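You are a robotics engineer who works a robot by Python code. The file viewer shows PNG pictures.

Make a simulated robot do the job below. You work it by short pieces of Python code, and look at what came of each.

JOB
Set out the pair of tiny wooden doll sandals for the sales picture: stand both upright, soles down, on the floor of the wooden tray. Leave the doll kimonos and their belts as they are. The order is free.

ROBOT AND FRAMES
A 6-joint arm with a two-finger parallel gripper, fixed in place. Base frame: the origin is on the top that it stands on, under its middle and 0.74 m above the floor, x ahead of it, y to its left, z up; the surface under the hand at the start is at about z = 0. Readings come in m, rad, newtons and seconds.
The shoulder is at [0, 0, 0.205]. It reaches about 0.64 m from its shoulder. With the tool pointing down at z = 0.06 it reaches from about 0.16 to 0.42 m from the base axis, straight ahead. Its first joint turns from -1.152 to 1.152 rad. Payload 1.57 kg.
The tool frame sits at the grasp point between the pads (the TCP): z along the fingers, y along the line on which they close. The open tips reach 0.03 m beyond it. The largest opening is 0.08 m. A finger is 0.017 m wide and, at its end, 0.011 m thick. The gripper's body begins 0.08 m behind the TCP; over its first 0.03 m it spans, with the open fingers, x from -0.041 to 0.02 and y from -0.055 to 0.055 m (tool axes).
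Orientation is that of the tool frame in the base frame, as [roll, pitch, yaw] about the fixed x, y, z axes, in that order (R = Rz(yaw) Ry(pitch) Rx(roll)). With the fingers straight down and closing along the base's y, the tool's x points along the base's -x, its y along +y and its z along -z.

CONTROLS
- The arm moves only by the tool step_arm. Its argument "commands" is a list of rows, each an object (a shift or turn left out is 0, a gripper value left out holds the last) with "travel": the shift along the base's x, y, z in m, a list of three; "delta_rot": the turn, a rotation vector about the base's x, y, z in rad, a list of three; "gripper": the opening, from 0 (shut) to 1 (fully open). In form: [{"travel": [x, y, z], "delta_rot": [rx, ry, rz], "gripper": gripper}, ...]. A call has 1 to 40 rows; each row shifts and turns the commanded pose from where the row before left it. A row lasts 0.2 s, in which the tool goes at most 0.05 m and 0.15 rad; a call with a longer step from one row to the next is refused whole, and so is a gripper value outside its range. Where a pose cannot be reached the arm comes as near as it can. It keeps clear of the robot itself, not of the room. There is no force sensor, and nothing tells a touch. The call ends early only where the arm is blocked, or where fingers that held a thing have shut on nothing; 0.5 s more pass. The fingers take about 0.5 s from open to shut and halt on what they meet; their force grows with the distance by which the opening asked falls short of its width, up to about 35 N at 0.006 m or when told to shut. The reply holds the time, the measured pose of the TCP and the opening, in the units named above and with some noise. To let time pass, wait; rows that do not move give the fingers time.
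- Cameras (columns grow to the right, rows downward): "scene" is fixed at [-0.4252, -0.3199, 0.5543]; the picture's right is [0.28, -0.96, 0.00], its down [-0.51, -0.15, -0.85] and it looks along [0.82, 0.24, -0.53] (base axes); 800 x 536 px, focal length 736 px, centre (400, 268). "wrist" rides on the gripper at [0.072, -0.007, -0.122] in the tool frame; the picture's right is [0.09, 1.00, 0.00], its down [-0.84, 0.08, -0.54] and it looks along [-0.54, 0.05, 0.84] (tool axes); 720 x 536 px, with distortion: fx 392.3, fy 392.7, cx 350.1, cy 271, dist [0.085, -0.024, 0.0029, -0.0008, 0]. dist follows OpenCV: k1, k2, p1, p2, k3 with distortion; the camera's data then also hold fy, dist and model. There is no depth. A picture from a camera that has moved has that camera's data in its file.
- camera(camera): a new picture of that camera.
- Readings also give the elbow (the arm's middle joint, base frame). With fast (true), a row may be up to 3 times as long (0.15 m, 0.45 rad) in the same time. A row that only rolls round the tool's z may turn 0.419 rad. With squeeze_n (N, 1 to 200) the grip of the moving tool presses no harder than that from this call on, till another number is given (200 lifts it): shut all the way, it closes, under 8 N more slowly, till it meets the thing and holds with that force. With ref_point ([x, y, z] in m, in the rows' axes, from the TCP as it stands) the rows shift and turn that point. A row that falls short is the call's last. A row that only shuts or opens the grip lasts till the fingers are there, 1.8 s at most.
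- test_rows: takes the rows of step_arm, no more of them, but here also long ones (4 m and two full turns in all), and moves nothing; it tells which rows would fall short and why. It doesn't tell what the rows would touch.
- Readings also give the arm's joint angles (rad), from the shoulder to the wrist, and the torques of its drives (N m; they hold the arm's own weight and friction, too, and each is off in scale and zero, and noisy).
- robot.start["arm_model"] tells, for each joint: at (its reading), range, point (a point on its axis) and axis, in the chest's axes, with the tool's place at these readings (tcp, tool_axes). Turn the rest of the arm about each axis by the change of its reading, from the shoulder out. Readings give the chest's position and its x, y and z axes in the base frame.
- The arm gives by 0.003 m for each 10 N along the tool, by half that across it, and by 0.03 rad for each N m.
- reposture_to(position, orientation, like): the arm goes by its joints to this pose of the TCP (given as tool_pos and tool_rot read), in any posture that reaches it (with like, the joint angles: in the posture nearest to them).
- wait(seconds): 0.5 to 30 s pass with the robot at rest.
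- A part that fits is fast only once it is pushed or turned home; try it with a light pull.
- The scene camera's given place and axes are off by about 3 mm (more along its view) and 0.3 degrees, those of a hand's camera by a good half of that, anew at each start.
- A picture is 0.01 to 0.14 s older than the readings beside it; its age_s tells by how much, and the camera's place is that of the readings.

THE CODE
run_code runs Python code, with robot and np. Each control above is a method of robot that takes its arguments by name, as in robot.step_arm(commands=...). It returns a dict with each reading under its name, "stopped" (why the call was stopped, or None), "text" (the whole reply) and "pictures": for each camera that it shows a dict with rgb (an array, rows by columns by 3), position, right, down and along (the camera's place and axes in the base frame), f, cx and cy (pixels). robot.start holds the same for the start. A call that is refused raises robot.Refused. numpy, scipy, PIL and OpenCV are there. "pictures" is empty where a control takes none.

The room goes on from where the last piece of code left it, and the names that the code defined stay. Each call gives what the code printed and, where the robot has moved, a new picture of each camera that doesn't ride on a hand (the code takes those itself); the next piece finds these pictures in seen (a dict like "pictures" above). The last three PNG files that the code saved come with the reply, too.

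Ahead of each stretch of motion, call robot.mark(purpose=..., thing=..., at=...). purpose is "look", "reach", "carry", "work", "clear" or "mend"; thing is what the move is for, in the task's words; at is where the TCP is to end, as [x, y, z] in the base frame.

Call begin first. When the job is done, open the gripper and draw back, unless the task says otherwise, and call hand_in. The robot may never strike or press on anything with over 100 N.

Request:
begin()

```text
The code runs in /workdir/runs/start0.
time_s: 0.0
tool_pos: [0.2276, -0.0276, 0.2738]
tool_rot: [-3.14, 0.002, 3.139]
width: 0.0801
joint angles: [-0.056, 0.072, 0.0, 1.316, -0.002, 1.752, 0.056]
joint torques: [-0.36, -3.8, 0.52, -2.02, -0.43, 0.08, 0.04]
elbow: [0.0408, 0.0035, 0.4273]
chest position: [-0.0001, 0.0002, 0.2054]
chest axes: [[1.0, 0.0, 0.0], [0.0, 1.0, 0.0], [0.0, 0.0, 1.0]]
at 0 s; pictures: scene
```

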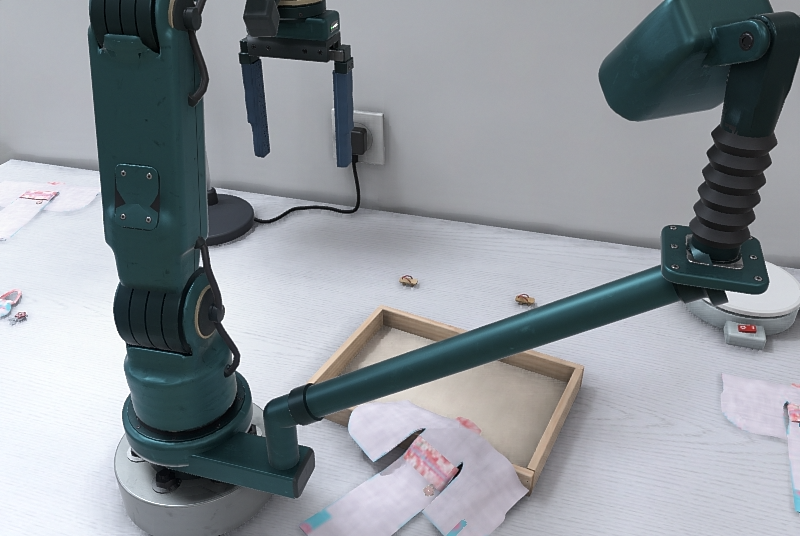

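```python
from PIL import Image
import cv2
print(robot.start.keys())
print(robot.start['text'])
print(robot.start['arm_model'])
s=robot.camera(camera='scene'); w=robot.camera(camera='wrist')
S=s['pictures']['scene']; W=w['pictures']['wrist']
print({k:v for k,v in S.items() if k!='rgb'}); print({k:v for k,v in W.items() if k!='rgb'})
Image.fromarray(W['rgb']).save('w0.png')
Image.fromarray(S['rgb']).crop((280,240,620,536)).resize((1360,1184),Image.LANCZOS).save('s0.png')
Image.fromarray(S['rgb']).crop((385,255,555,325)).resize((1360,560),Image.LANCZOS).save('s1.png')
```

```text
dict_keys(['stopped', 'text', 'time_s', 'tool_pos', 'tool_rot', 'width', 'joint angles', 'joint torques', 'elbow', 'chest position', 'chest axes', 'pictures', 'arm_model'])
time_s: 0.0
tool_pos: [0.2276, -0.0276, 0.2738]
tool_rot: [-3.14, 0.002, 3.139]
width: 0.0801
joint angles: [-0.056, 0.072, 0.0, 1.316, -0.002, 1.752, 0.056]
joint torques: [-0.36, -3.8, 0.52, -2.02, -0.43, 0.08, 0.04]
elbow: [0.0408, 0.0035, 0.4273]
chest position: [-0.0001, 0.0002, 0.2054]
chest axes: [[1.0, 0.0, 0.0], [0.0, 1.0, 0.0], [0.0, 0.0, 1.0]]
{'at': [-0.0562, 0.07173, 0.0, 1.31528, -0.00209, 1.75266, 0.0562], 'range': [[-1.11701, 1.11701], [-1.46608, 2.05949], [0.0, 0.0], [0.03491, 2.56563], [-2.86234, 2.86234], [-2.00713, 2.00713], [-3.00197, 3.00197]], 'point': [[0.0, 0.0, -0.105], [0.0, 0.0, 0.0], [0.0049, 0.0003, 0.0679], [0.0396, 0.0022, 0.2245], [0.096, 0.0054, 0.2589], [0.2272, -0.0277, 0.283], [0.2274, -0.0278, 0.224]], 'axis': [[0.0, 0.0, -1.0], [-0.0561, 0.9984, 0.0], [0.0, 0.0, 0.0], [-0.0561, 0.9984, 0.0], [0.9816, 0.0552, 0.1826], [-0.0558, 0.9984, -0.0021], [0.0019, -0.002, -1.0]], 'slides': [False, False, False, False, False, False, False], 'tcp': [0.2277, -0.0281, 0.069], 'tool_axes': [[-1.0, 0.0004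, -0.0019], [0.0004, 1.0, -0.002], [0.0019, -0.002, -1.0]]}
{'position': array([-0.4252, -0.3199,  0.5543]), 'right': array([ 0.2776, -0.9607,  0.    ]), 'down': array([-0.5083, -0.1469, -0.8486]), 'along': array([ 0.8152,  0.2355, -0.5291]), 'f': 736.3, 'cx': 400.0, 'cy': 268.0, 'age_s': 0.084}
{'position': array([ 0.1549, -0.0349,  0.3949]), 'right': array([-0.0924,  0.9957, -0.0025]), 'down': array([0.8351, 0.0789, 0.5444]), 'along': array([ 0.5422,  0.0483, -0.8388]), 'f': 392.3, 'cx': 350.1, 'cy': 271.0, 'fy': 392.7, 'dist': array([ 0.085 , -0.024 ,  0.0029, -0.0008,  0.    ]), 'model': 'radial', 'age_s': 0.088}
at 0 s; pictures: w0.png, s0.png, s1.png
```

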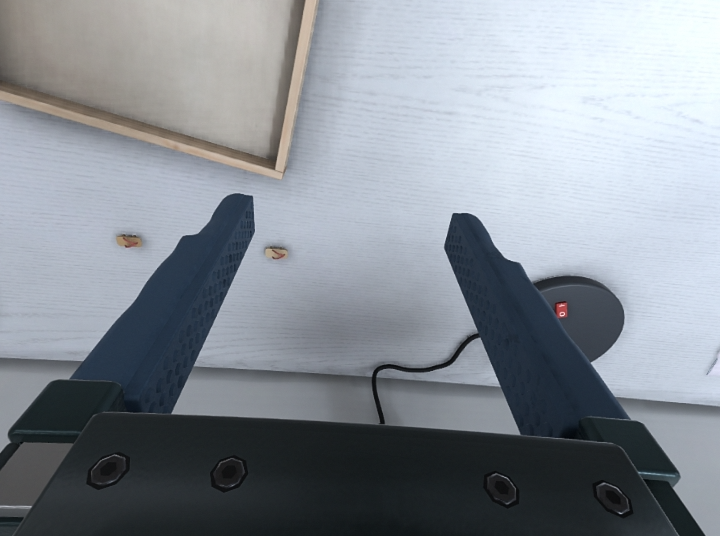

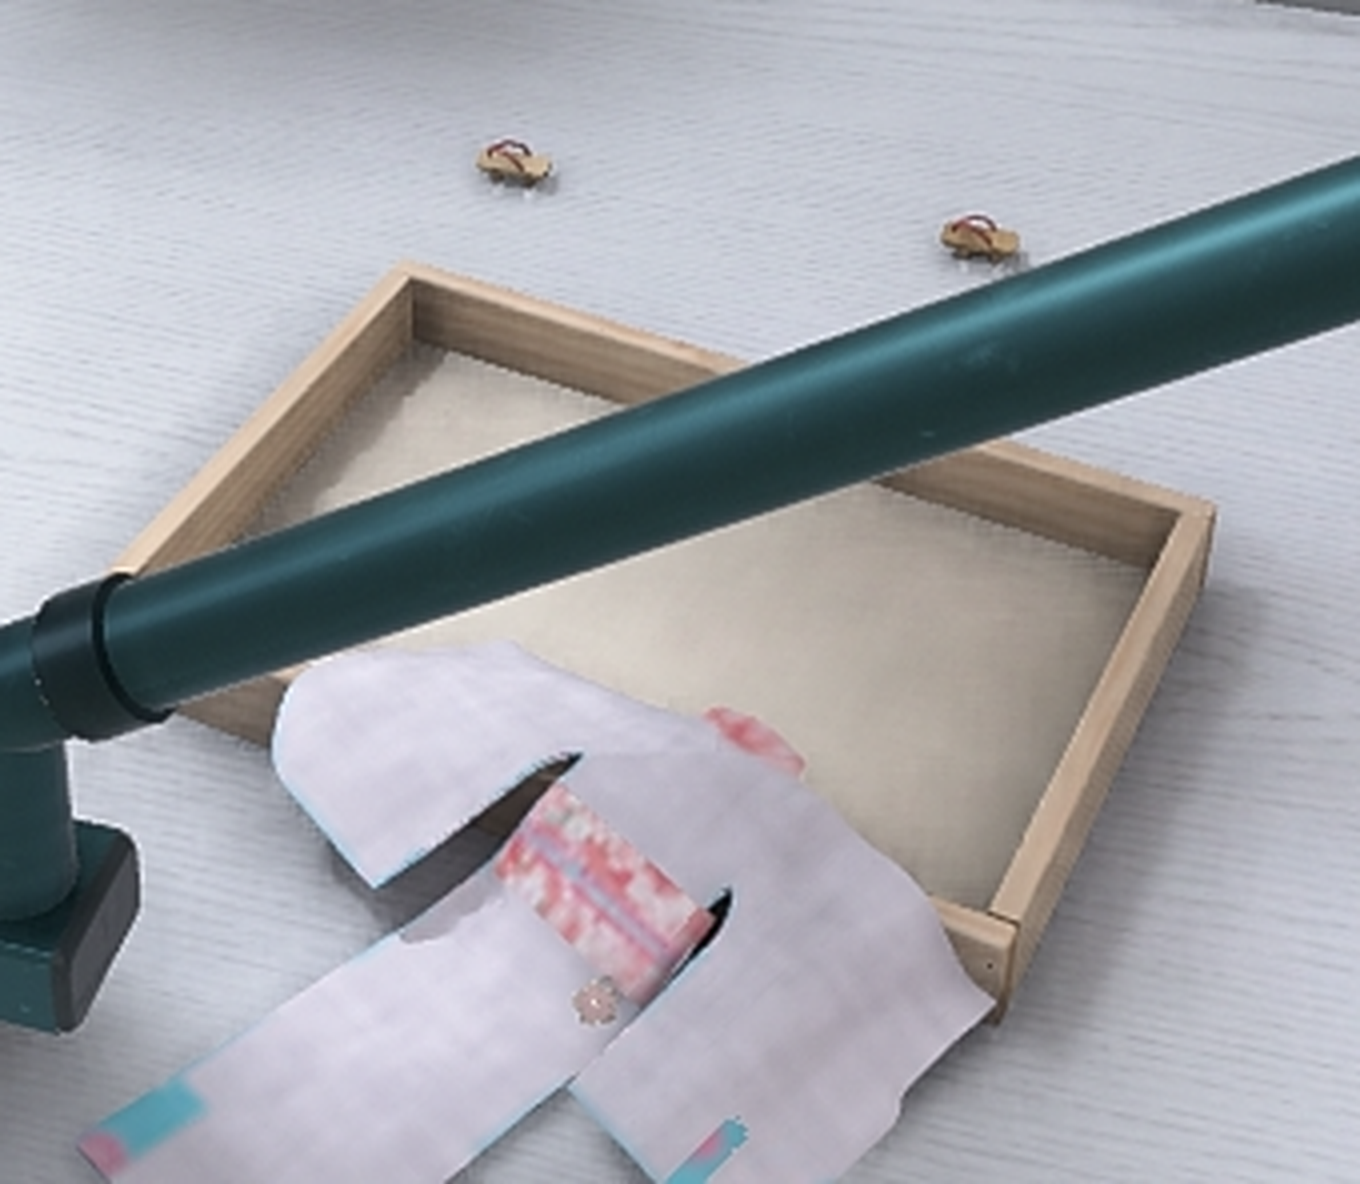

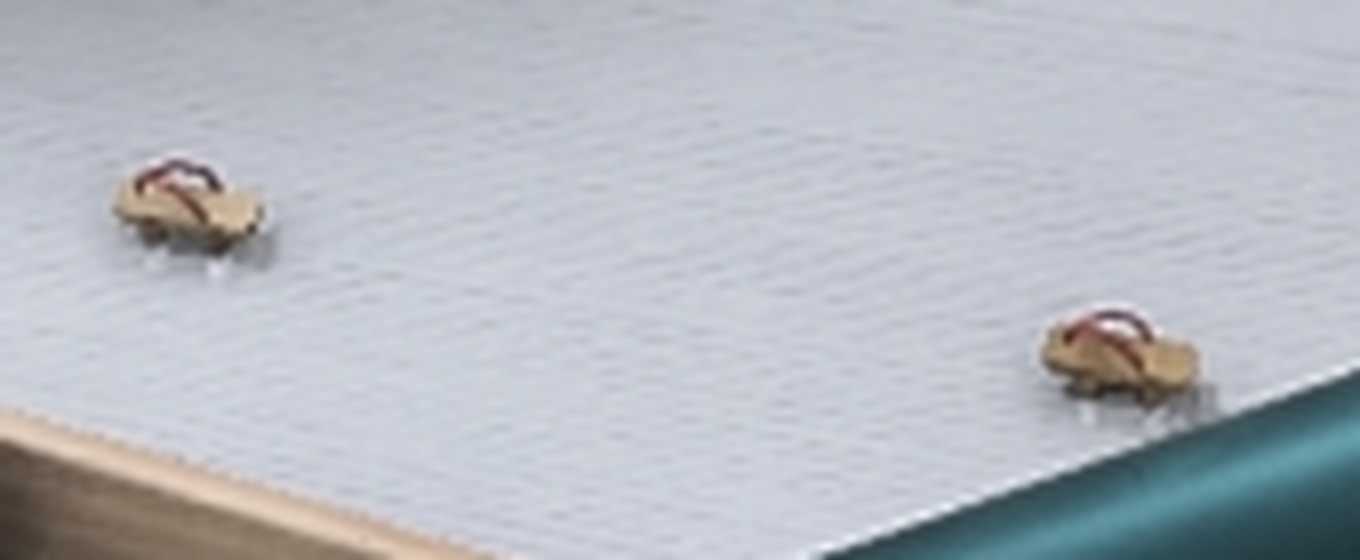

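```python
from scipy.spatial.transform import Rotation as Rot
def ray(C,u,v):
    if 'dist' in C:
        K=np.array([[C['f'],0,C['cx']],[0,C['fy'],C['cy']],[0,0,1]])
        x,y=cv2.undistortPoints(np.array([[[u,v]]],float),K,np.array(C['dist']))[0,0]
    else:
        x,y=(u-C['cx'])/C['f'],(v-C['cy'])/C['f']
    d=x*np.array(C['right'])+y*np.array(C['down'])+np.array(C['along'])
    return np.array(C['position']),d/np.linalg.norm(d)
def onz(C,u,v,z=0):
    p,d=ray(C,u,v); return p+d*(z-p[2])/d[2]
def proj(C,P):
    P=np.atleast_2d(P)-C['position']
    Q=np.c_[P@C['right'],P@C['down'],P@C['along']]
    K=np.array([[C['f'],0,C['cx']],[0,C.get('fy',C['f']),C['cy']],[0,0,1]])
    return cv2.projectPoints(Q,np.zeros(3),np.zeros(3),K,np.array(C.get('dist',np.zeros(5)),float))[0][:,0]
def tri(*obs):
    A=np.zeros((3,3));b=np.zeros(3);rs=[ray(*o) for o in obs]
    for p,d in rs:
        M=np.eye(3)-np.outer(d,d);A+=M;b+=M@p
    X=np.linalg.solve(A,b)
    return X.round(4),[round(float(np.linalg.norm(np.cross(X-p,d))),4) for p,d in rs]
def crop(C,box,k,name):
    im=Image.fromarray(C['rgb']).crop(box); im=im.resize((im.width*k,im.height*k),Image.BICUBIC)
    if name: im.save(name)
    return im
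print('A',tri((S,408.5,281.3),(W,276,253)), onz(S,408.5,281.3,.006),onz(W,276,253,.006))
print('B',tri((S,525,300),(W,129.5,241)), onz(S,525,300,.006),onz(W,129.5,241,.006))
print('corner',tri((S,381,305.5),(W,283,174)))
for u,v in [(381,305.5),(583.5,366),(534,472),(308,383)]: print(onz(S,u,v,.025))
print('bottom',onz(S,530,495,0))
crop(W,(100,200,320,290),6,'a.png'); crop(S,(0,160,130,350),6,'b.png'); crop(W,(220,110,320,200),10,'c.png')
```

```text
A (array([ 0.3877, -0.098 ,  0.0081]), [0.001, 0.001]) [ 0.38977758 -0.09656709  0.006     ] [ 0.38976739 -0.09921302  0.006     ]
B (array([ 0.388 , -0.2565,  0.0073]), [0.0008, 0.0008]) [ 0.38878846 -0.25594262  0.006     ] [ 0.38947591 -0.25803871  0.006     ]
corner (array([ 0.2873, -0.0884,  0.0321]), [0.0013, 0.0013])
[ 0.29815704 -0.08609395  0.025     ]
[ 0.24810743 -0.33925418  0.025     ]
[ 0.07686438 -0.3060749   0.025     ]
[ 0.13568721 -0.05383008  0.025     ]
bottom [ 0.07076428 -0.30546542  0.        ]
at 0 s; pictures: a.png, b.png, c.png
```

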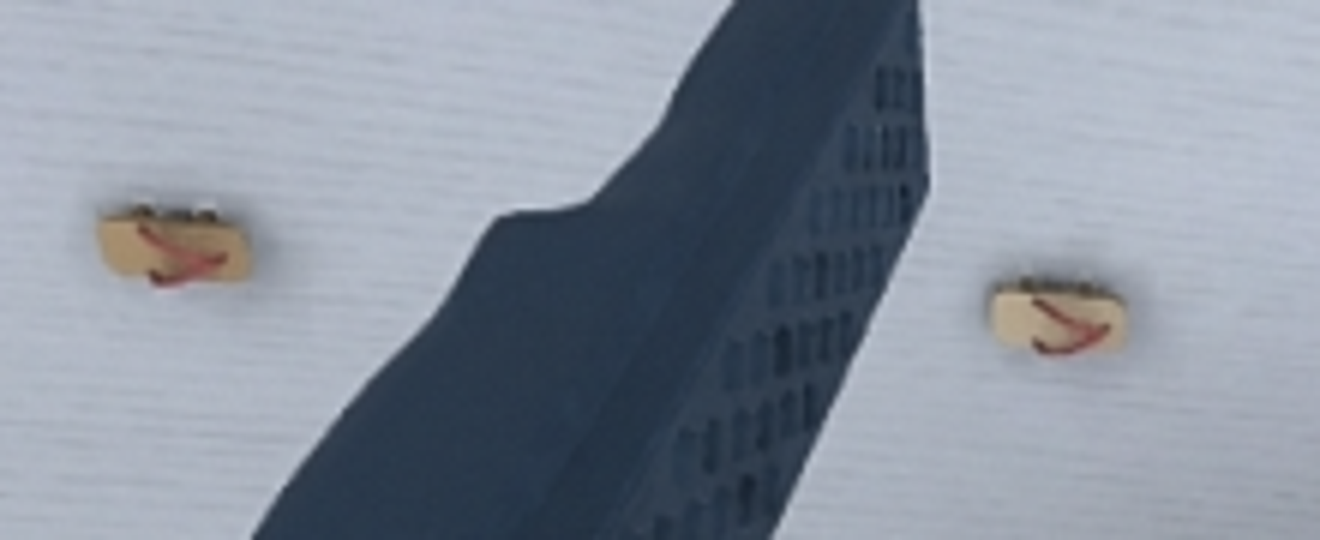

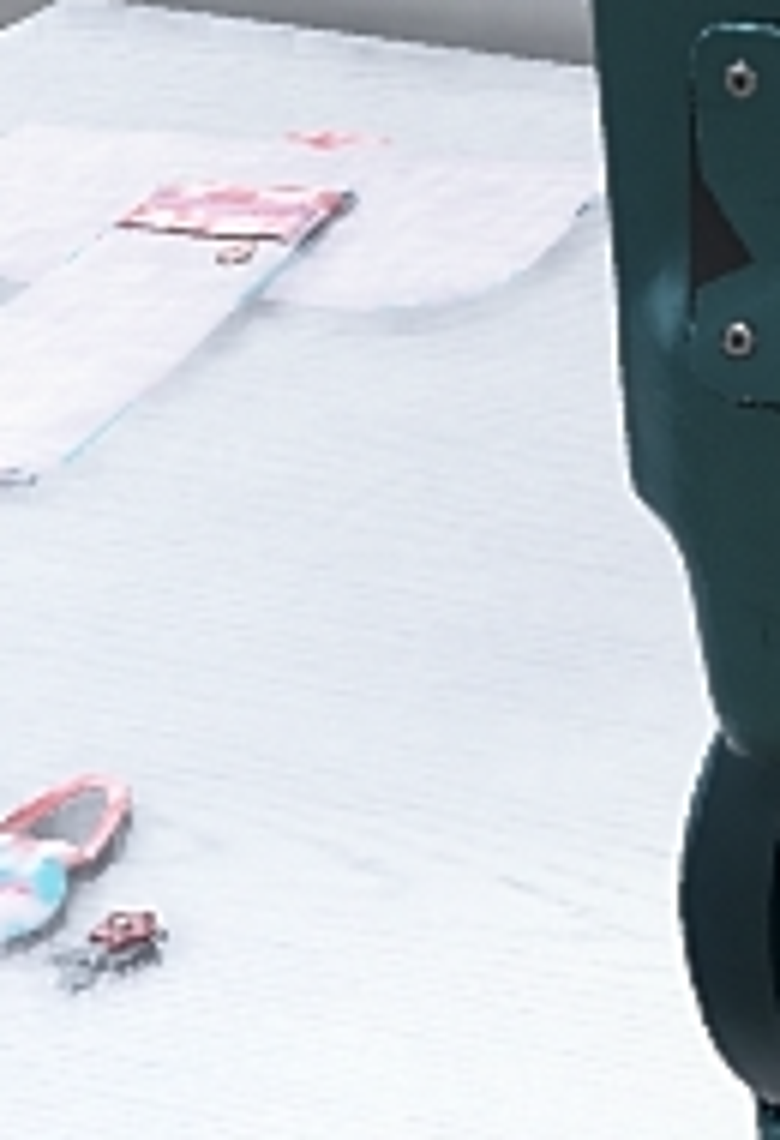

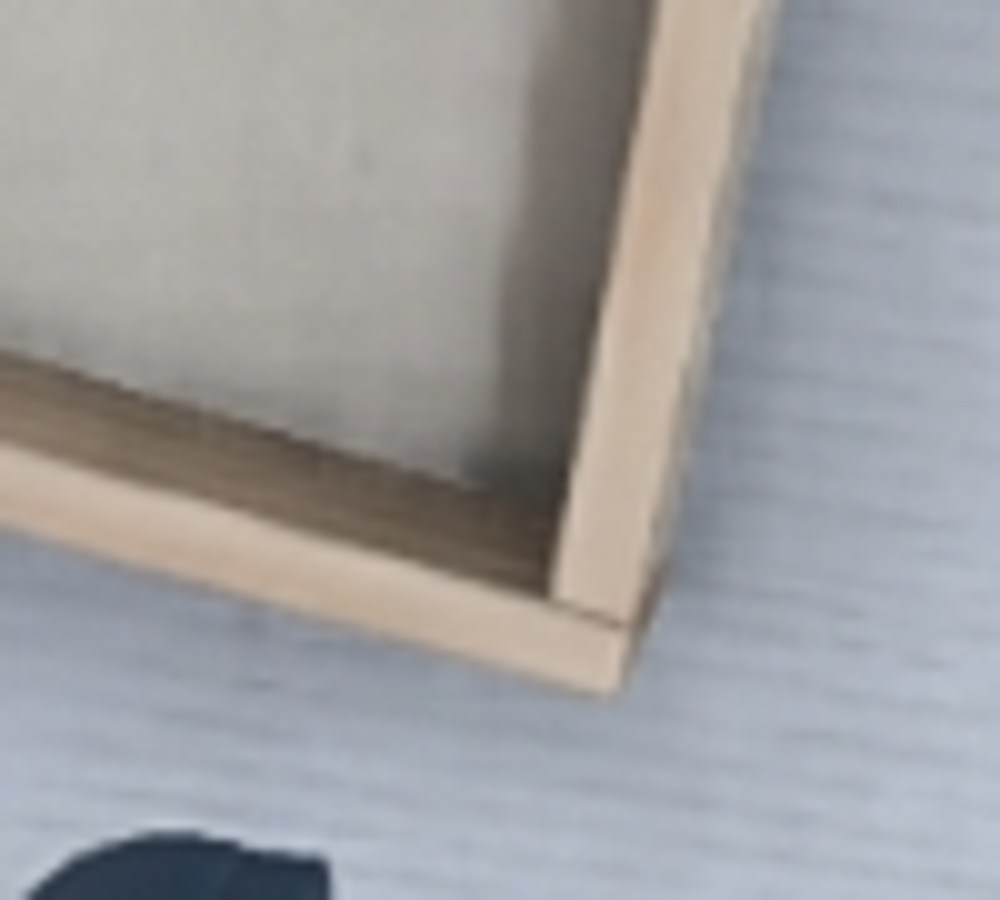

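```python
def wp(x,y): return (100+x/6-.5,200+y/6-.5)
for nm,pts in dict(A=[(993,316),(1127,326),(1060,293),(1058,349)],B=[(100,243),(250,254),(170,219),(180,278)]).items():
    P=[onz(W,*wp(*p),.007) for p in pts]
    d=P[1]-P[0]
    print(nm,np.round(P,4),np.linalg.norm(d),np.degrees(np.arctan2(d[1],d[0])),np.linalg.norm(P[3]-P[2]))
crop(S,(225,20,385,180),7,'a.png'); crop(W,(160,180,560,330),3,'b.png')
R0=Rot.from_euler('xyz',[np.pi,0,np.pi])
def ori(yaw,lean): return Rot.from_euler('z',yaw,degrees=True)*Rot.from_euler('y',-lean,degrees=True)*R0
p0=np.array(robot.start['tool_pos']); Rs=Rot.from_euler('xyz',robot.start['tool_rot'])
for nm,c in dict(A=[.388,-.098],B=[.388,-.2565]).items():
  for lean in (0,8,12,15,18,22):
    for h in (0.002,0.06):
      R=ori(0,lean); t=np.array(c+[h])-R.apply([0,0,.03])
      r=robot.test_rows(commands=[dict(travel=(t-p0).tolist(),delta_rot=(R*Rs.inv()).as_rotvec().tolist())])
      print(nm,lean,h,r['text'][:300])
```

```text
A [[ 0.3892 -0.1114  0.007 ]
 [ 0.3891 -0.0862  0.007 ]
 [ 0.383  -0.0988  0.007 ]
 [ 0.3954 -0.0993  0.007 ]] 0.025215638127091315 90.4056455185853 0.012439081054397403
B [[ 0.389  -0.2712  0.007 ]
 [ 0.3887 -0.2454  0.007 ]
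 [ 0.3827 -0.2579  0.007 ]
 [ 0.3951 -0.2587  0.007 ]] 0.025790607439676132 90.47441062885535 0.012415708841472457
A 0 0.002 every row is in reach
A 0 0.06 every row is in reach
A 8 0.002 every row is in reach
A 8 0.06 every row is in reach
A 12 0.002 every row is in reach
A 12 0.06 every row is in reach
A 15 0.002 every row is in reach
A 15 0.06 every row is in reach
A 18 0.002 every row is in reach
A 18 0.06 every row is in reach
A 22 0.002 every row is in reach
A 22 0.06 every row is in reach
B 0 0.002 would fall short: row 1 (row 1: the arm is stretched; short by 0.069 m and 0.0 rad; no clear posture reaches the last pose from here; it does with the tool turned by [0.0, -0.524, 0.0] rad about the base axes)
B 0 0.06 would fall short: row 1 (row 1: the arm is stretched; short by 0.082 m and 0.0 rad; no clear posture reaches the last pose from here; it does with the tool turned by [0.0, -0.524, 0.0] rad about the base axes)
B 8 0.002 would fall short: row 1 (row 1: the arm is stretched; short by 0.024 m and 0.0 rad; no clear posture reaches the last pose from here; it does with the tool turned by [0.0, -0.262, 0.0] rad about the base axes)
B 8 0.06 would fall short: row 1 (row 1: the arm is stretched; short by 0.04 m and 0.017 rad; no clear posture reaches the last pose from here; it does with the tool turned by [-0.175, -0.192, -0.017] rad about the base axes)
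B 12 0.002 every row is in reach
B 12 0.06 would fall short: row 1 (row 1: the arm is stretched; short by 0.017 m and 0.017 rad; no clear posture reaches the last pose from here; it does with the tool turned by [0.0, -0.262, 0.0] rad about the base axes)
B 15 0.002 every row is in reach
B 15 0.06 every row is in reach
B 18 0.002 every row is in reach
B 18 0.06 every row is in reach
B 22 0.002 every row is in reach
B 22 0.06 every row is in reach
at 0 s; pictures: scene, a.png, b.png
```

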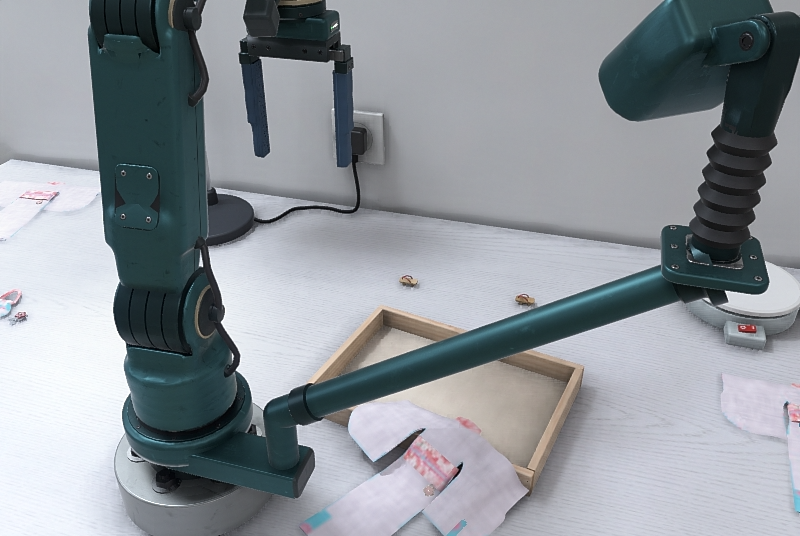

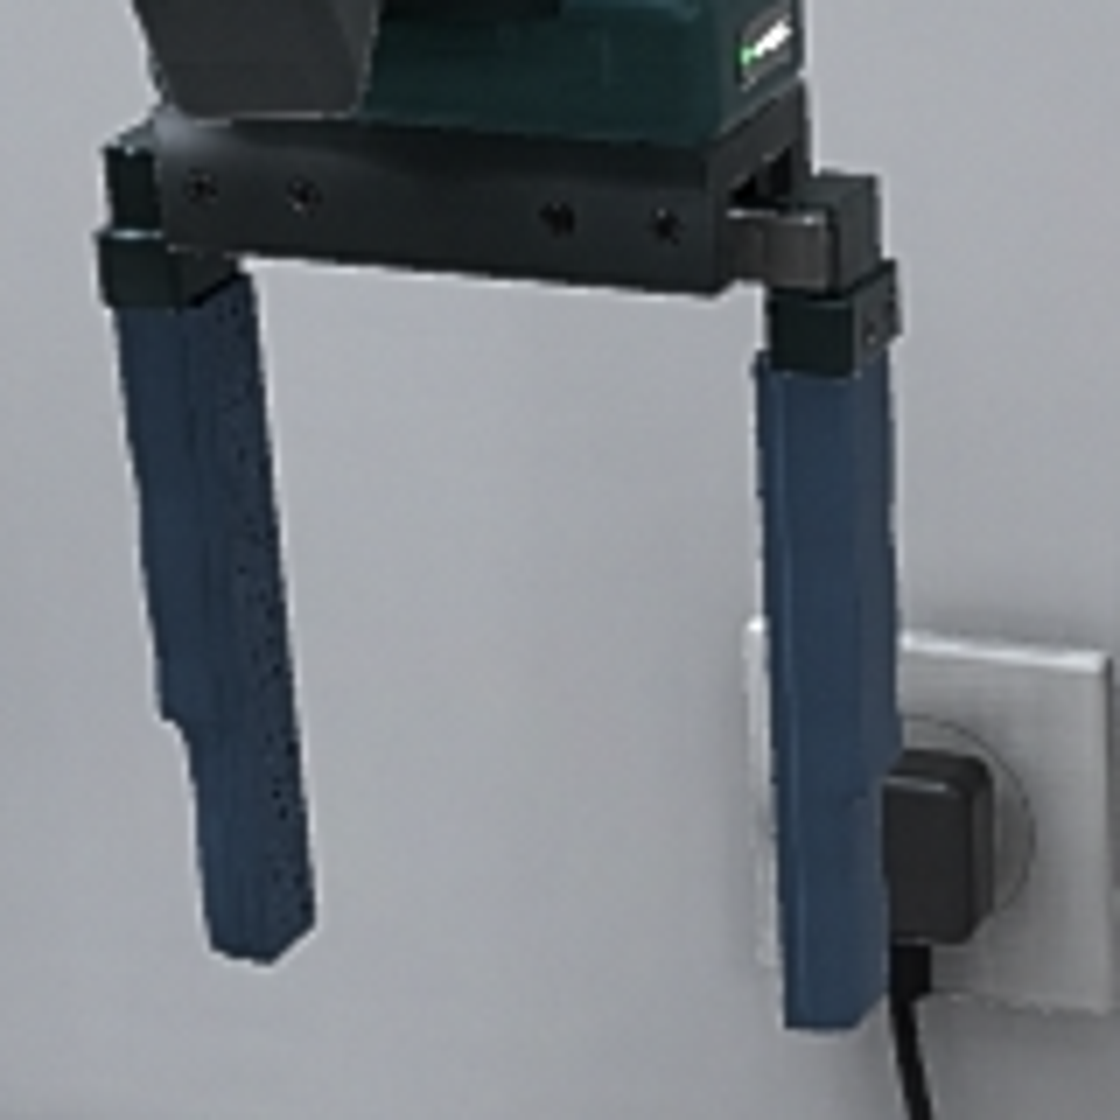

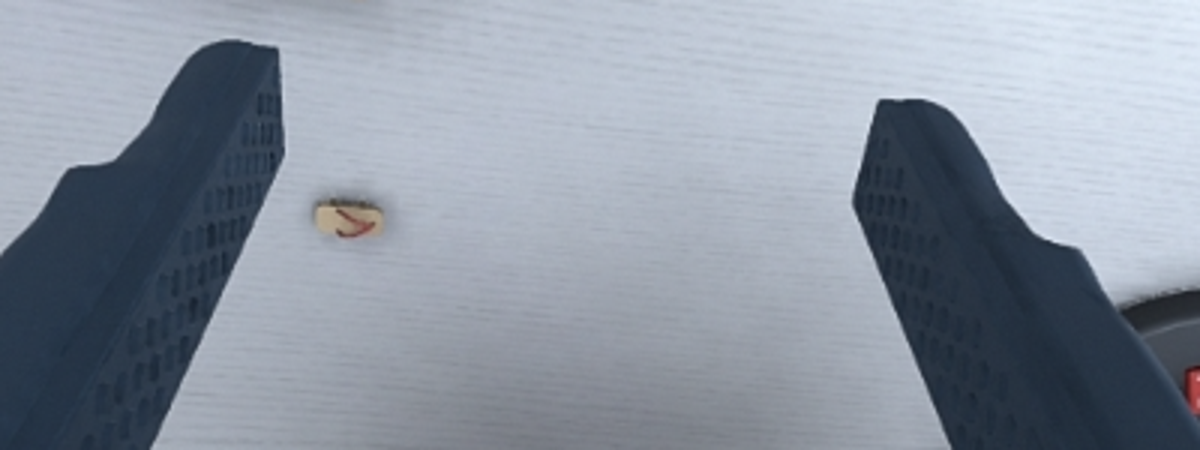

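```python
from scipy.spatial.transform import Slerp
from scipy.interpolate import BSpline
def tips(r):
    R=Rot.from_euler('xyz',r['tool_rot']);w=r['width']/2
    return np.array(r['tool_pos'])+R.apply([[.0085,-w,.03],[-.0085,-w,.03],[.0085,w,.03],[-.0085,w,.03]])
print(proj(W,tips(robot.start)), proj(S,tips(robot.start)))
cmd=dict(p=p0.copy(),R=Rs,g=1.0)
def plan(ctrl,R1=None,g1=None,n=8,rs=(0,1),gs=(0,1)):
    # smooth Bezier path from the commanded pose via control points, eased at both ends
    P=np.array([cmd['p']]+[np.array(c,float) for c in ctrl]);k=len(P)-1
    sp=BSpline([0]*(k+1)+[1]*(k+1),P,k);u=np.linspace(0,1,400);Q=sp(u)
    L=np.r_[0,np.cumsum(np.linalg.norm(np.diff(Q,axis=0),axis=1))]
    R1=cmd['R'] if R1 is None else R1; g1=cmd['g'] if g1 is None else g1
    sl=Slerp([0,1],Rot.concatenate([cmd['R'],R1]))
    rows=[];p=cmd['p'];R=cmd['R'];pts=[]
    for i in range(1,n+1):
        s=(1-np.cos(np.pi*i/n))/2
        q=sp(np.interp(s*L[-1],L,u));Rn=sl(float(np.clip((s-rs[0])/(rs[1]-rs[0]),0,1)))
        g=cmd['g']+(g1-cmd['g'])*float(np.clip((s-gs[0])/(gs[1]-gs[0]),0,1))
        rows.append(dict(travel=(q-p).tolist(),delta_rot=(Rn*R.inv()).as_rotvec().tolist(),gripper=float(g)));p=q;R=Rn;pts.append(q)
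    return rows,dict(p=p,R=R1,g=g1),np.array(pts)
def run(pl,**kw):
    t=robot.test_rows(commands=pl[0])['text']
    assert 'every row' in t,t
    r=robot.step_arm(commands=pl[0],**kw);cmd.update(pl[1]);print(r['text'],r['stopped'],'cmd',cmd['p']);return r
tA=np.array([.3885,-.0985,.065])
robot.mark(purpose='reach',thing='first wooden doll sandal',at=tA.tolist())
r=run(plan([[.375,-.094,.19],tA],ori(0,0),.55,n=10))
w1=robot.camera(camera='wrist');W1=w1['pictures']['wrist'];Image.fromarray(W1['rgb']).save('a.png')
u,v=proj(W1,[.3885,-.0985,.007])[0];print(u,v,proj(W1,tips(r)))
crop(W1,(270,130,450,260),7,'b.png')
```

```text
[[255.72234677 193.83537693]
 [257.25651583 231.31372914]
 [450.05981699 211.31566781]
 [440.91371009 246.91566883]] [[337.59780103 168.61833951]
 [343.32613414 162.05674784]
 [265.42565956 159.81101966]
 [272.29077709 153.56554242]]
time_s: 2.5
tool_pos: [0.3875, -0.0984, 0.0649]
tool_rot: [-3.137, -0.003, 3.141]
width: 0.0438
joint angles: [0.145, 1.026, 0.0, 0.791, -0.003, 1.328, -0.143]
joint torques: [-0.37, -8.26, 0.56, -1.83, -0.45, -0.02, 0.04]
elbow: [0.2049, -0.0284, 0.3029]
joints allow a turn about the tool's z of: [3.142, -2.793]
chest position: [-0.0001, 0.0002, 0.2054]
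chest axes: [[1.0, 0.0, 0.0], [0.0, 1.0, 0.0], [0.0, 0.0, 1.0]] None cmd [ 0.3885 -0.0985  0.065 ]
351.90129839288664 195.1937393412483 [[300.01882304 194.1582375 ]
 [299.1930474  231.76513961]
 [407.36099415 203.47369013]
 [400.57601523 240.05183295]]
at 3 s; pictures: scene, a.png, b.png
```

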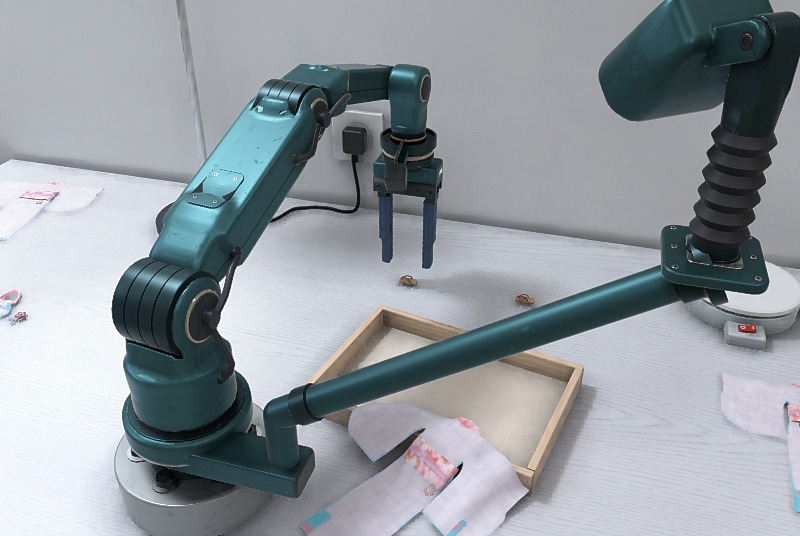

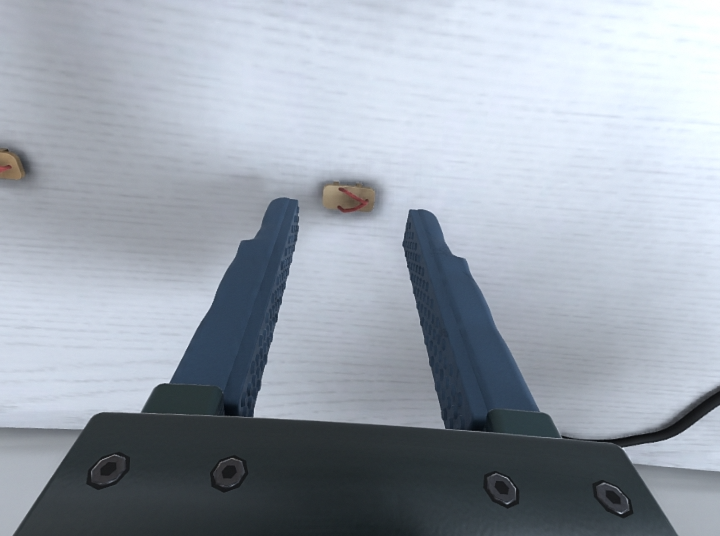

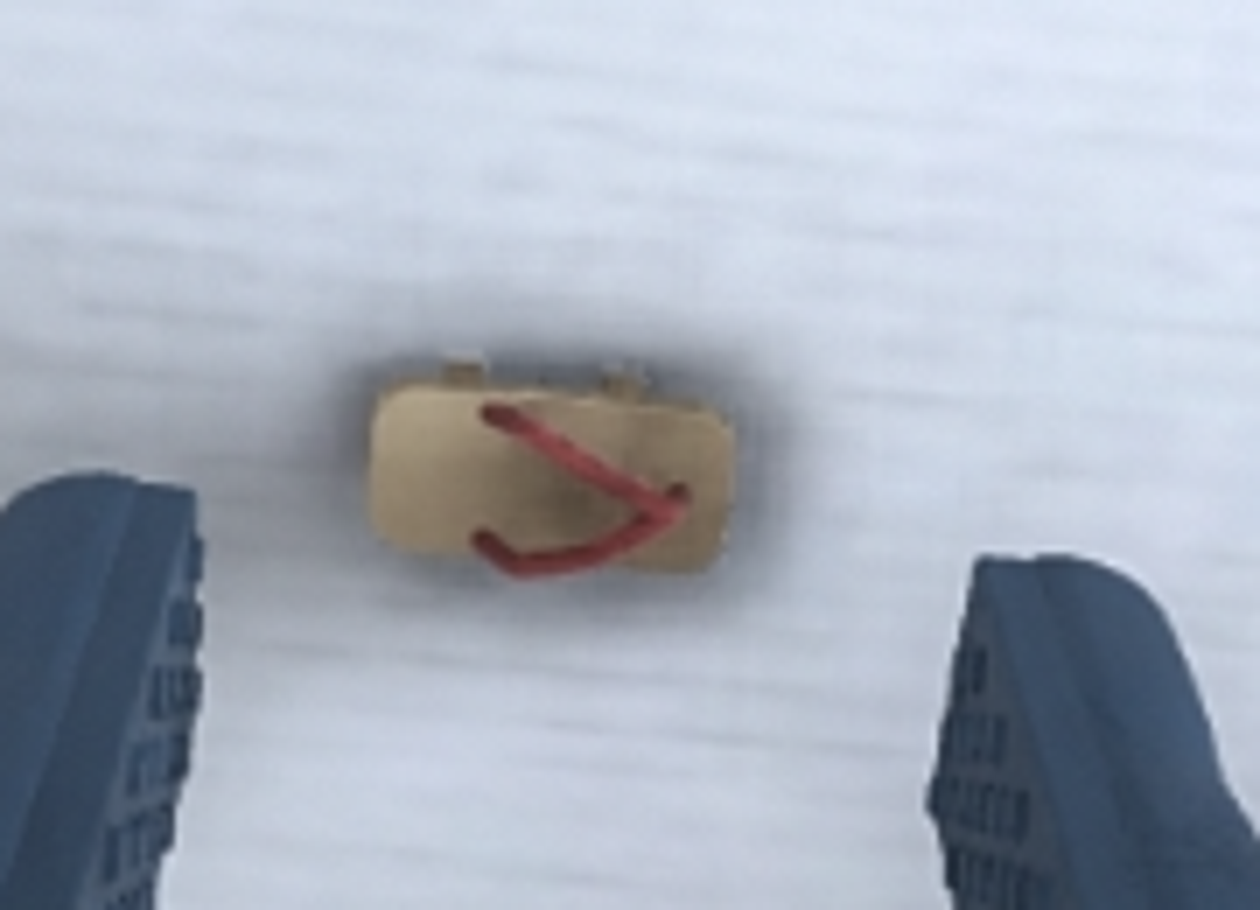

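```python
def avgcam(n=6):
    rs=[robot.camera(camera='wrist') for _ in range(n)]
    C=dict(rs[0]['pictures']['wrist'])
    for k in ('position','right','down','along'): C[k]=np.mean([x['pictures']['wrist'][k] for x in rs],0)
    C['rgb']=np.mean([x['pictures']['wrist']['rgb'] for x in rs],0).astype(np.uint8)
    return C,rs
def avgscene(n=5):
    rs=[robot.camera(camera='scene') for _ in range(n)]
    C=dict(rs[0]['pictures']['scene']);C['rgb']=np.mean([x['pictures']['scene']['rgb'] for x in rs],0).astype(np.uint8);return C
W1,rs=avgcam()
for x in rs: print(x.get('tool_pos'),x.get('tool_rot'),x['pictures']['wrist']['position'],x['pictures']['wrist']['along'])
c1=(348.1,197.9);c0=wp(1060,321)
print(tri((W,*c0),(W1,*c1)),tri((S,408.2,281.0),(W1,*c1)),tri((S,408.2,281.0),(W1,*c1),(W,*c0)))
for z in (.005,.007,.009):
    a,b=onz(W1,322.3,195.5,z),onz(W1,374.3,200.3,z);print(z,onz(W1,*c1,z),np.linalg.norm(a-b),b-a)
print('tooth foot',onz(W1,270+465/7-.5,130+360/7-.5,0),'board edge',[onz(W1,270+465/7-.5,130+391/7-.5,z) for z in (.004,.006,.008)])
print('tips',[onz(W1,*p,.035).round(4) for p in [(297.3,199.7),(409,209.3),(402,244)]])
crop(S,(360,295,420,345),18,'a.png');crop(S,(545,355,600,405),18,'b.png');crop(W1,(270,130,450,260),7,'c.png')
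```

```text
None None [ 0.3176 -0.1053  0.1853] [ 0.5381  0.0467 -0.8416]
None None [ 0.3176 -0.1053  0.1853] [ 0.5381  0.0467 -0.8416]
None None [ 0.3176 -0.1053  0.1853] [ 0.5381  0.0467 -0.8416]
None None [ 0.3176 -0.1053  0.1853] [ 0.5381  0.0467 -0.8416]
None None [ 0.3176 -0.1053  0.1853] [ 0.5381  0.0467 -0.8416]
None None [ 0.3176 -0.1053  0.1853] [ 0.5381  0.0467 -0.8416]
(array([ 0.3925, -0.0999,  0.0012]), [0.0001, 0.0001]) (array([ 0.3891, -0.0983,  0.0075]), [0.002, 0.002]) (array([ 0.3888, -0.0985,  0.0078]), [0.0021, 0.0019, 0.0003])
0.005 [ 0.39086902 -0.10012293  0.005     ] 0.025427803484754884 [0.00010448 0.02542759 0.        ]
0.007 [ 0.39005628 -0.10018036  0.007     ] 0.025145742436671076 [0.00010332 0.02514553 0.        ]
0.009 [ 0.38924353 -0.10023779  0.009     ] 0.024863681388587282 [1.02159852e-04 2.48634715e-02 2.77555756e-17]
tooth foot [ 0.38474506 -0.10666333  0.        ] board edge [array([ 0.38548052, -0.10647926,  0.004     ]), array([ 0.3847317 , -0.10646625,  0.006     ]), array([ 0.38398288, -0.10645324,  0.008     ])]
tips [array([ 0.3814, -0.1215,  0.035 ]), array([ 0.3813, -0.0755,  0.035 ]), array([ 0.3977, -0.0757,  0.035 ])]
at 3 s; pictures: a.png, b.png, c.png
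```

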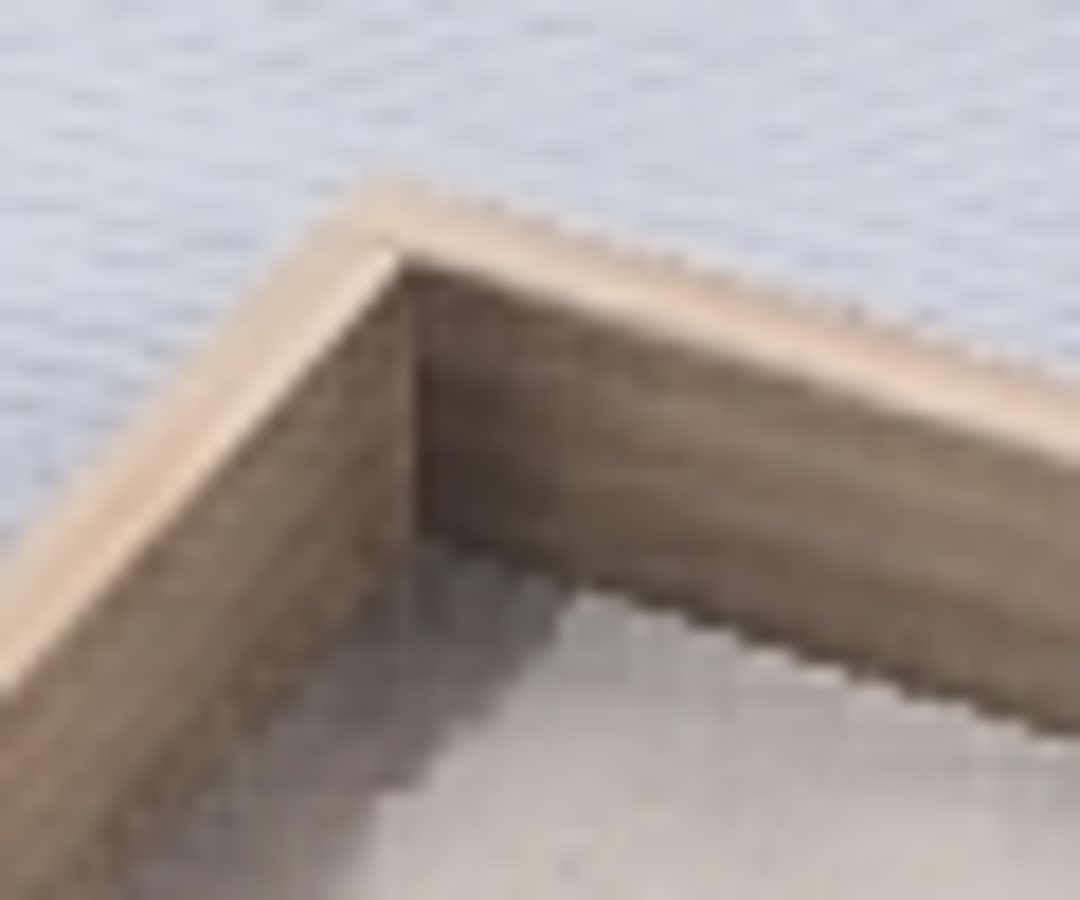

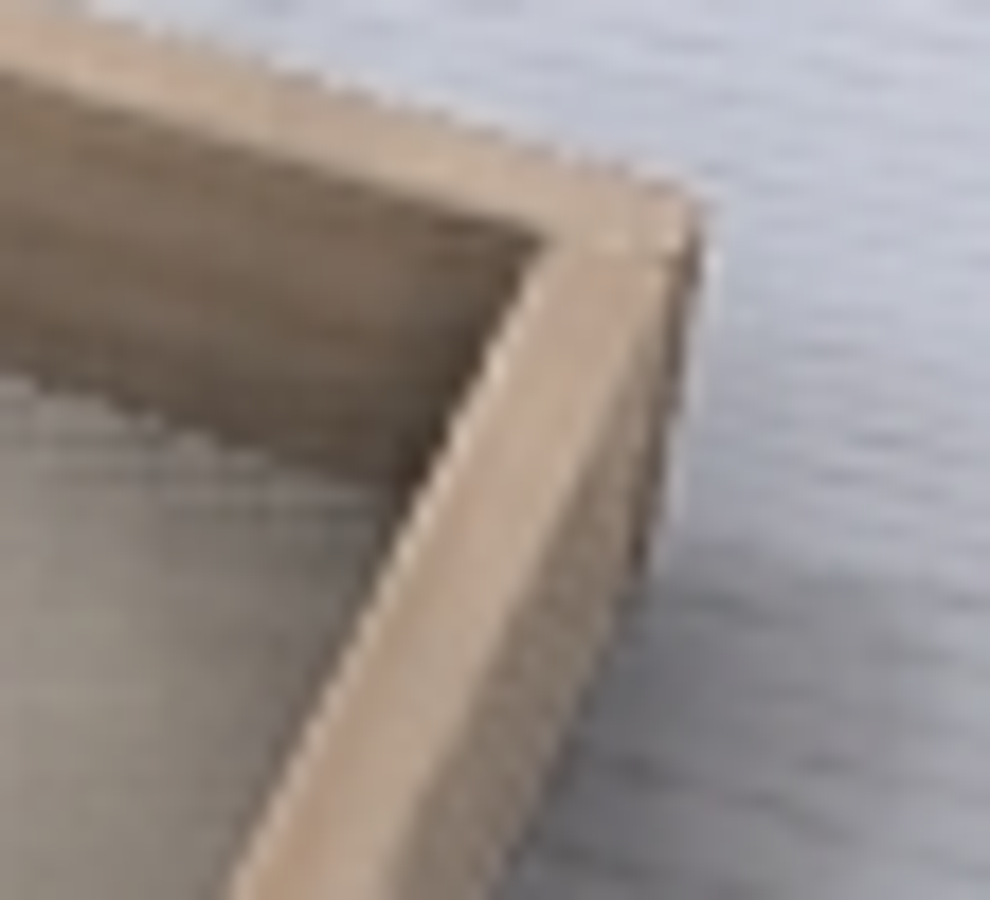

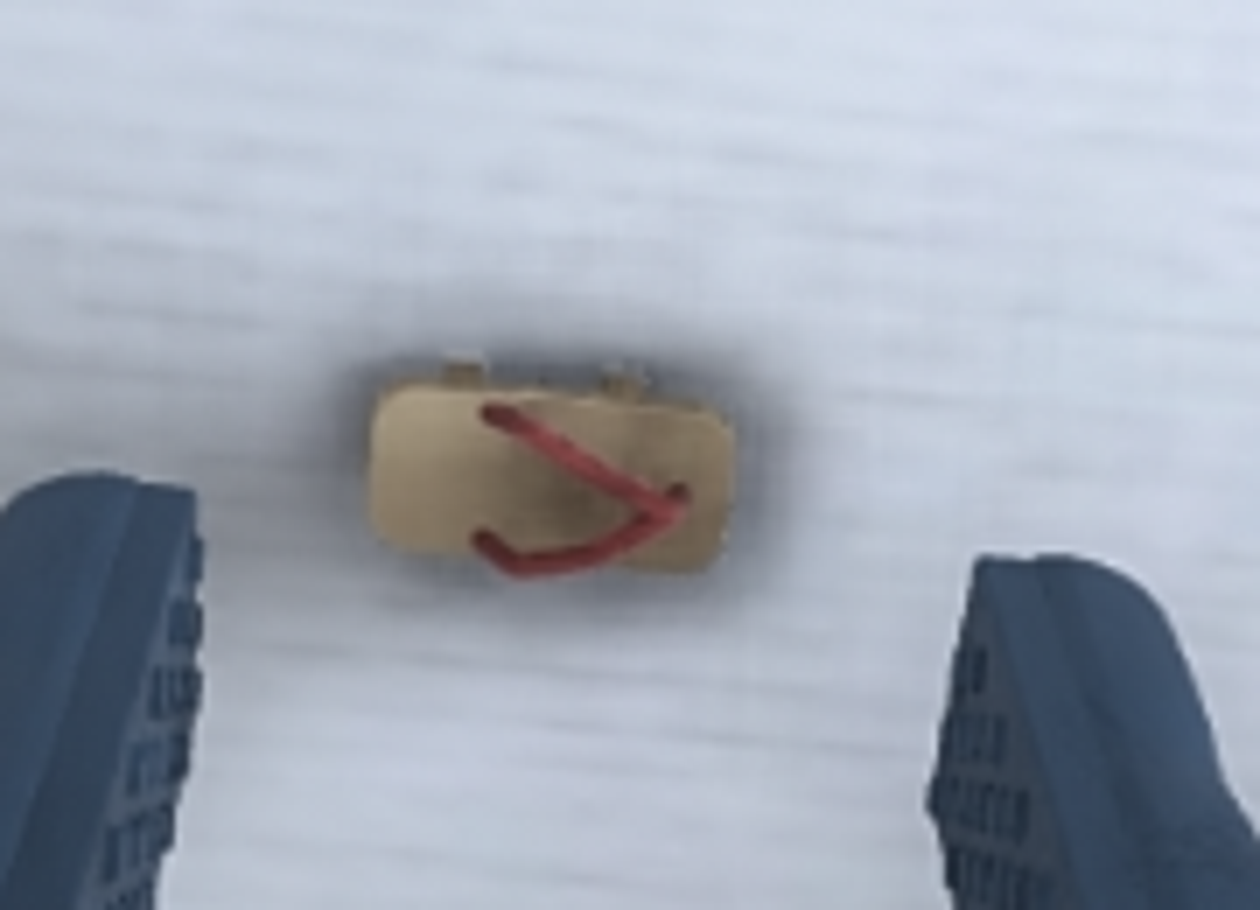

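```python
gA=np.array([.3893,-.0999,.0316])
robot.mark(purpose='reach',thing='first wooden doll sandal',at=gA.tolist())
r=run(plan([gA],None,.45,n=5))
W2=robot.camera(camera='wrist')['pictures']['wrist'];crop(W2,(270,160,450,290),7,'a.png')
S2=avgscene();crop(S2,(370,245,450,305),12,'b.png')
print(proj(S2,tips(r)))
```

```text
time_s: 3.9
tool_pos: [0.3891, -0.1005, 0.031]
tool_rot: [-3.137, -0.005, 3.141]
width: 0.0368
joint angles: [0.148, 1.086, 0.0, 0.84, -0.003, 1.22, -0.148]
joint torques: [-0.31, -7.66, 0.54, -1.77, -0.47, -0.03, 0.05]
elbow: [0.2085, -0.0321, 0.289]
joints allow a turn about the tool's z of: [3.142, -2.793]
chest position: [-0.0001, 0.0002, 0.2054]
chest axes: [[1.0, 0.0, 0.0], [0.0, 1.0, 0.0], [0.0, 0.0, 1.0]] None cmd [ 0.3893 -0.0999  0.0316]
[[422.65760605 290.46251907]
 [425.79111701 283.91184797]
 [396.57634042 286.40526439]
 [400.03853022 279.96629129]]
at 4 s; pictures: scene, a.png, b.png
```

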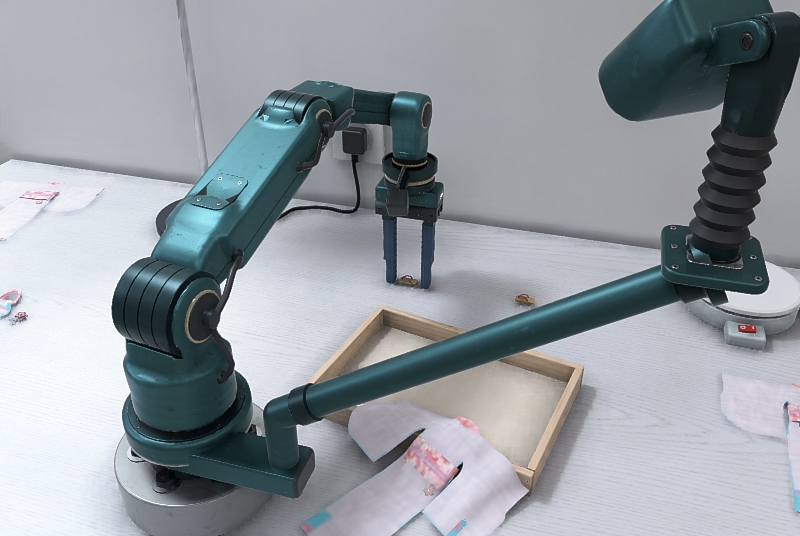

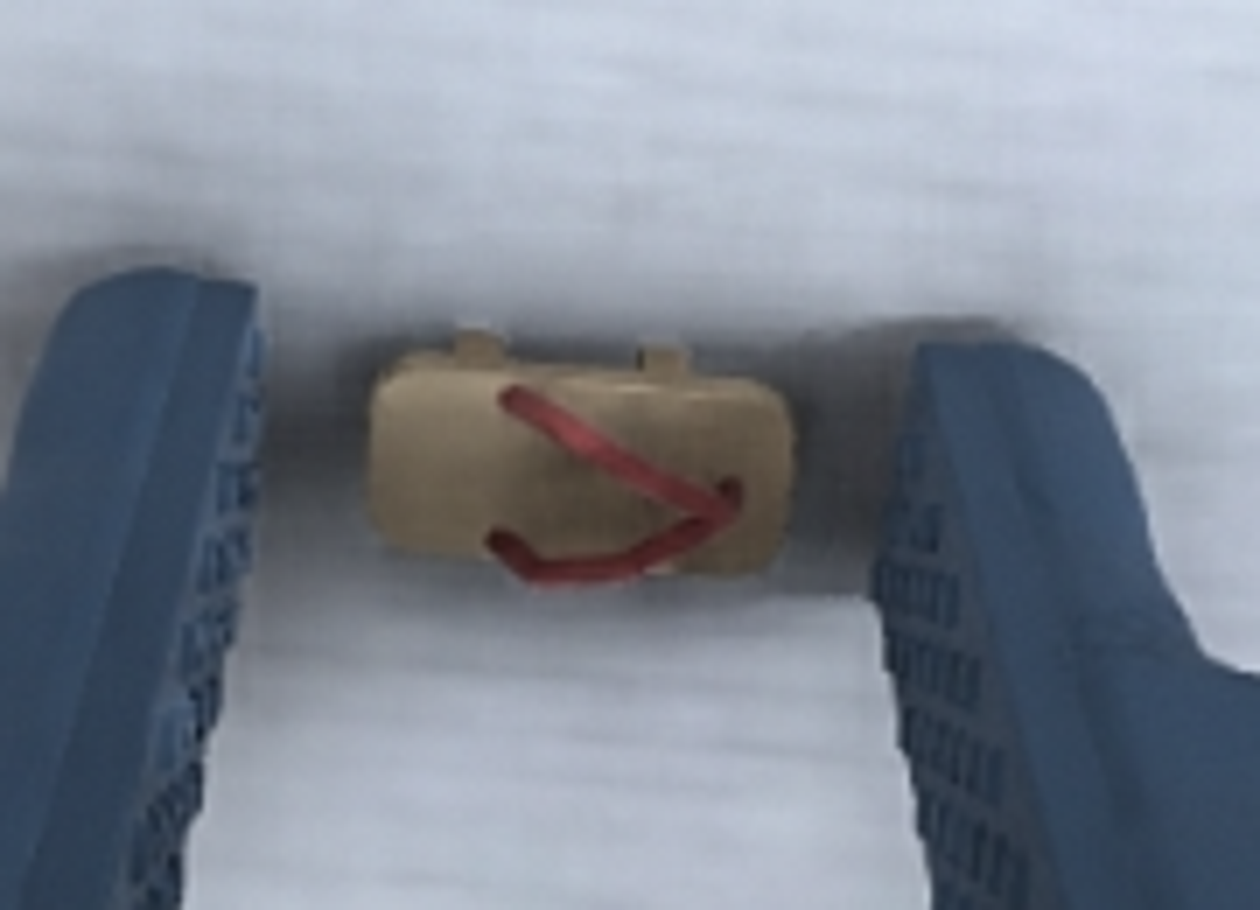

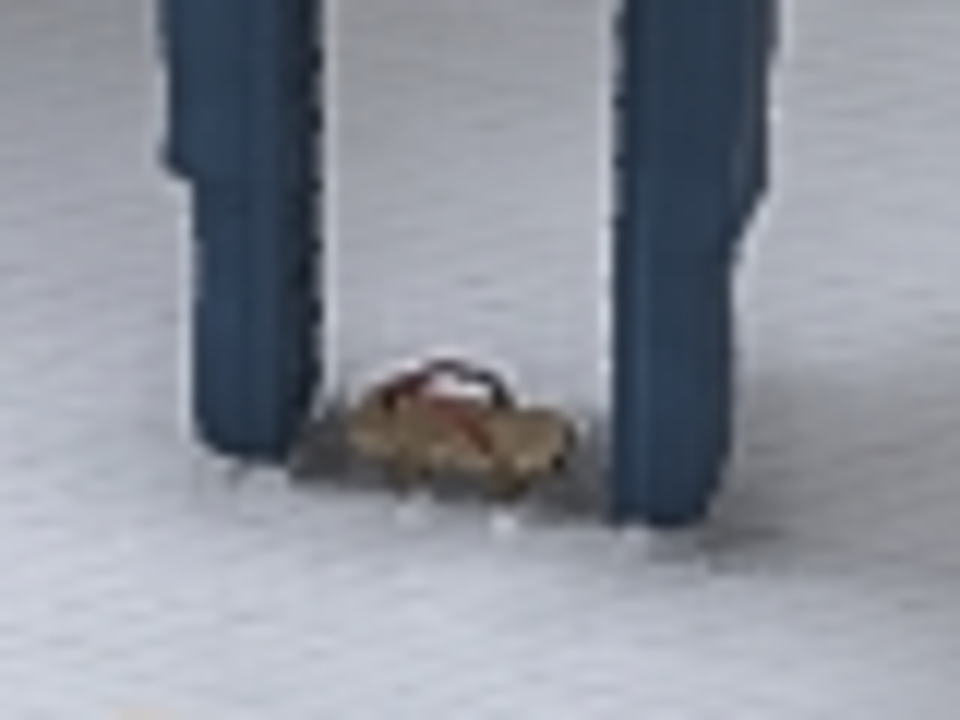

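```python
r=robot.step_arm(commands=[dict(gripper=0.0)],squeeze_n=5);cmd['g']=0.0;print(r['text'])
W3=robot.camera(camera='wrist')['pictures']['wrist'];crop(W3,(270,160,450,290),7,'a.png')
S3=avgscene();crop(S3,(370,245,450,305),12,'b.png');crop(S3,(505,450,555,505),18,'c.png')
def zat(C,uv,xy):
    p,d=ray(C,*uv);t=np.dot(np.array(xy[:2])-p[:2],d[:2])/np.dot(d[:2],d[:2]);return (p+t*d)
b=onz(S,545+648/18-.5,355+572/18-.5,0);t=zat(S,(545+706/18-.5,355+200/18-.5),b);print('outer',b,t)
i=onz(S,360+405/18-.5,295+256/18-.5,t[2]);f=zat(S,(360+415/18-.5,295+528/18-.5),i);print('inner',i,f)
for uv in [(381,305),(583.7,365.6),(534,472),(308,383)]: print(onz(S,*uv,t[2]))
print('kimono edge',[onz(S,*uv,.012).round(3) for uv in [(406,400),(462,417),(480,430)]])
```

```text
time_s: 5.7
tool_pos: [0.3889, -0.1006, 0.0308]
tool_rot: [-3.137, -0.005, 3.141]
width: 0.0247
joint angles: [0.15, 1.084, 0.0, 0.845, -0.003, 1.216, -0.148]
joint torques: [-0.32, -7.96, 0.52, -2.09, -0.44, 0.08, 0.04]
elbow: [0.2081, -0.0279, 0.2922]
joints allow a turn about the tool's z of: [3.142, -2.793]
chest position: [-0.0001, 0.0002, 0.2054]
chest axes: [[1.0, 0.0, 0.0], [0.0, 1.0, 0.0], [0.0, 0.0, 1.0]]
outer [ 0.24254144 -0.33956588  0.        ] [ 0.24255032 -0.33925972  0.02996114]
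inner [ 0.28507561 -0.09155149  0.02996114] [ 0.28519725 -0.09193053  0.00684372]
[ 0.29241579 -0.08796049  0.02996114]
[ 0.24256307 -0.3392346   0.02996114]
[ 0.07215852 -0.30620449  0.02996114]
[ 0.13043001 -0.05632396  0.02996114]
kimono edge [array([ 0.153, -0.16 ,  0.012]), array([ 0.144, -0.223,  0.012]), array([ 0.131, -0.245,  0.012])]
at 6 s; pictures: scene, a.png, b.png, c.png
```

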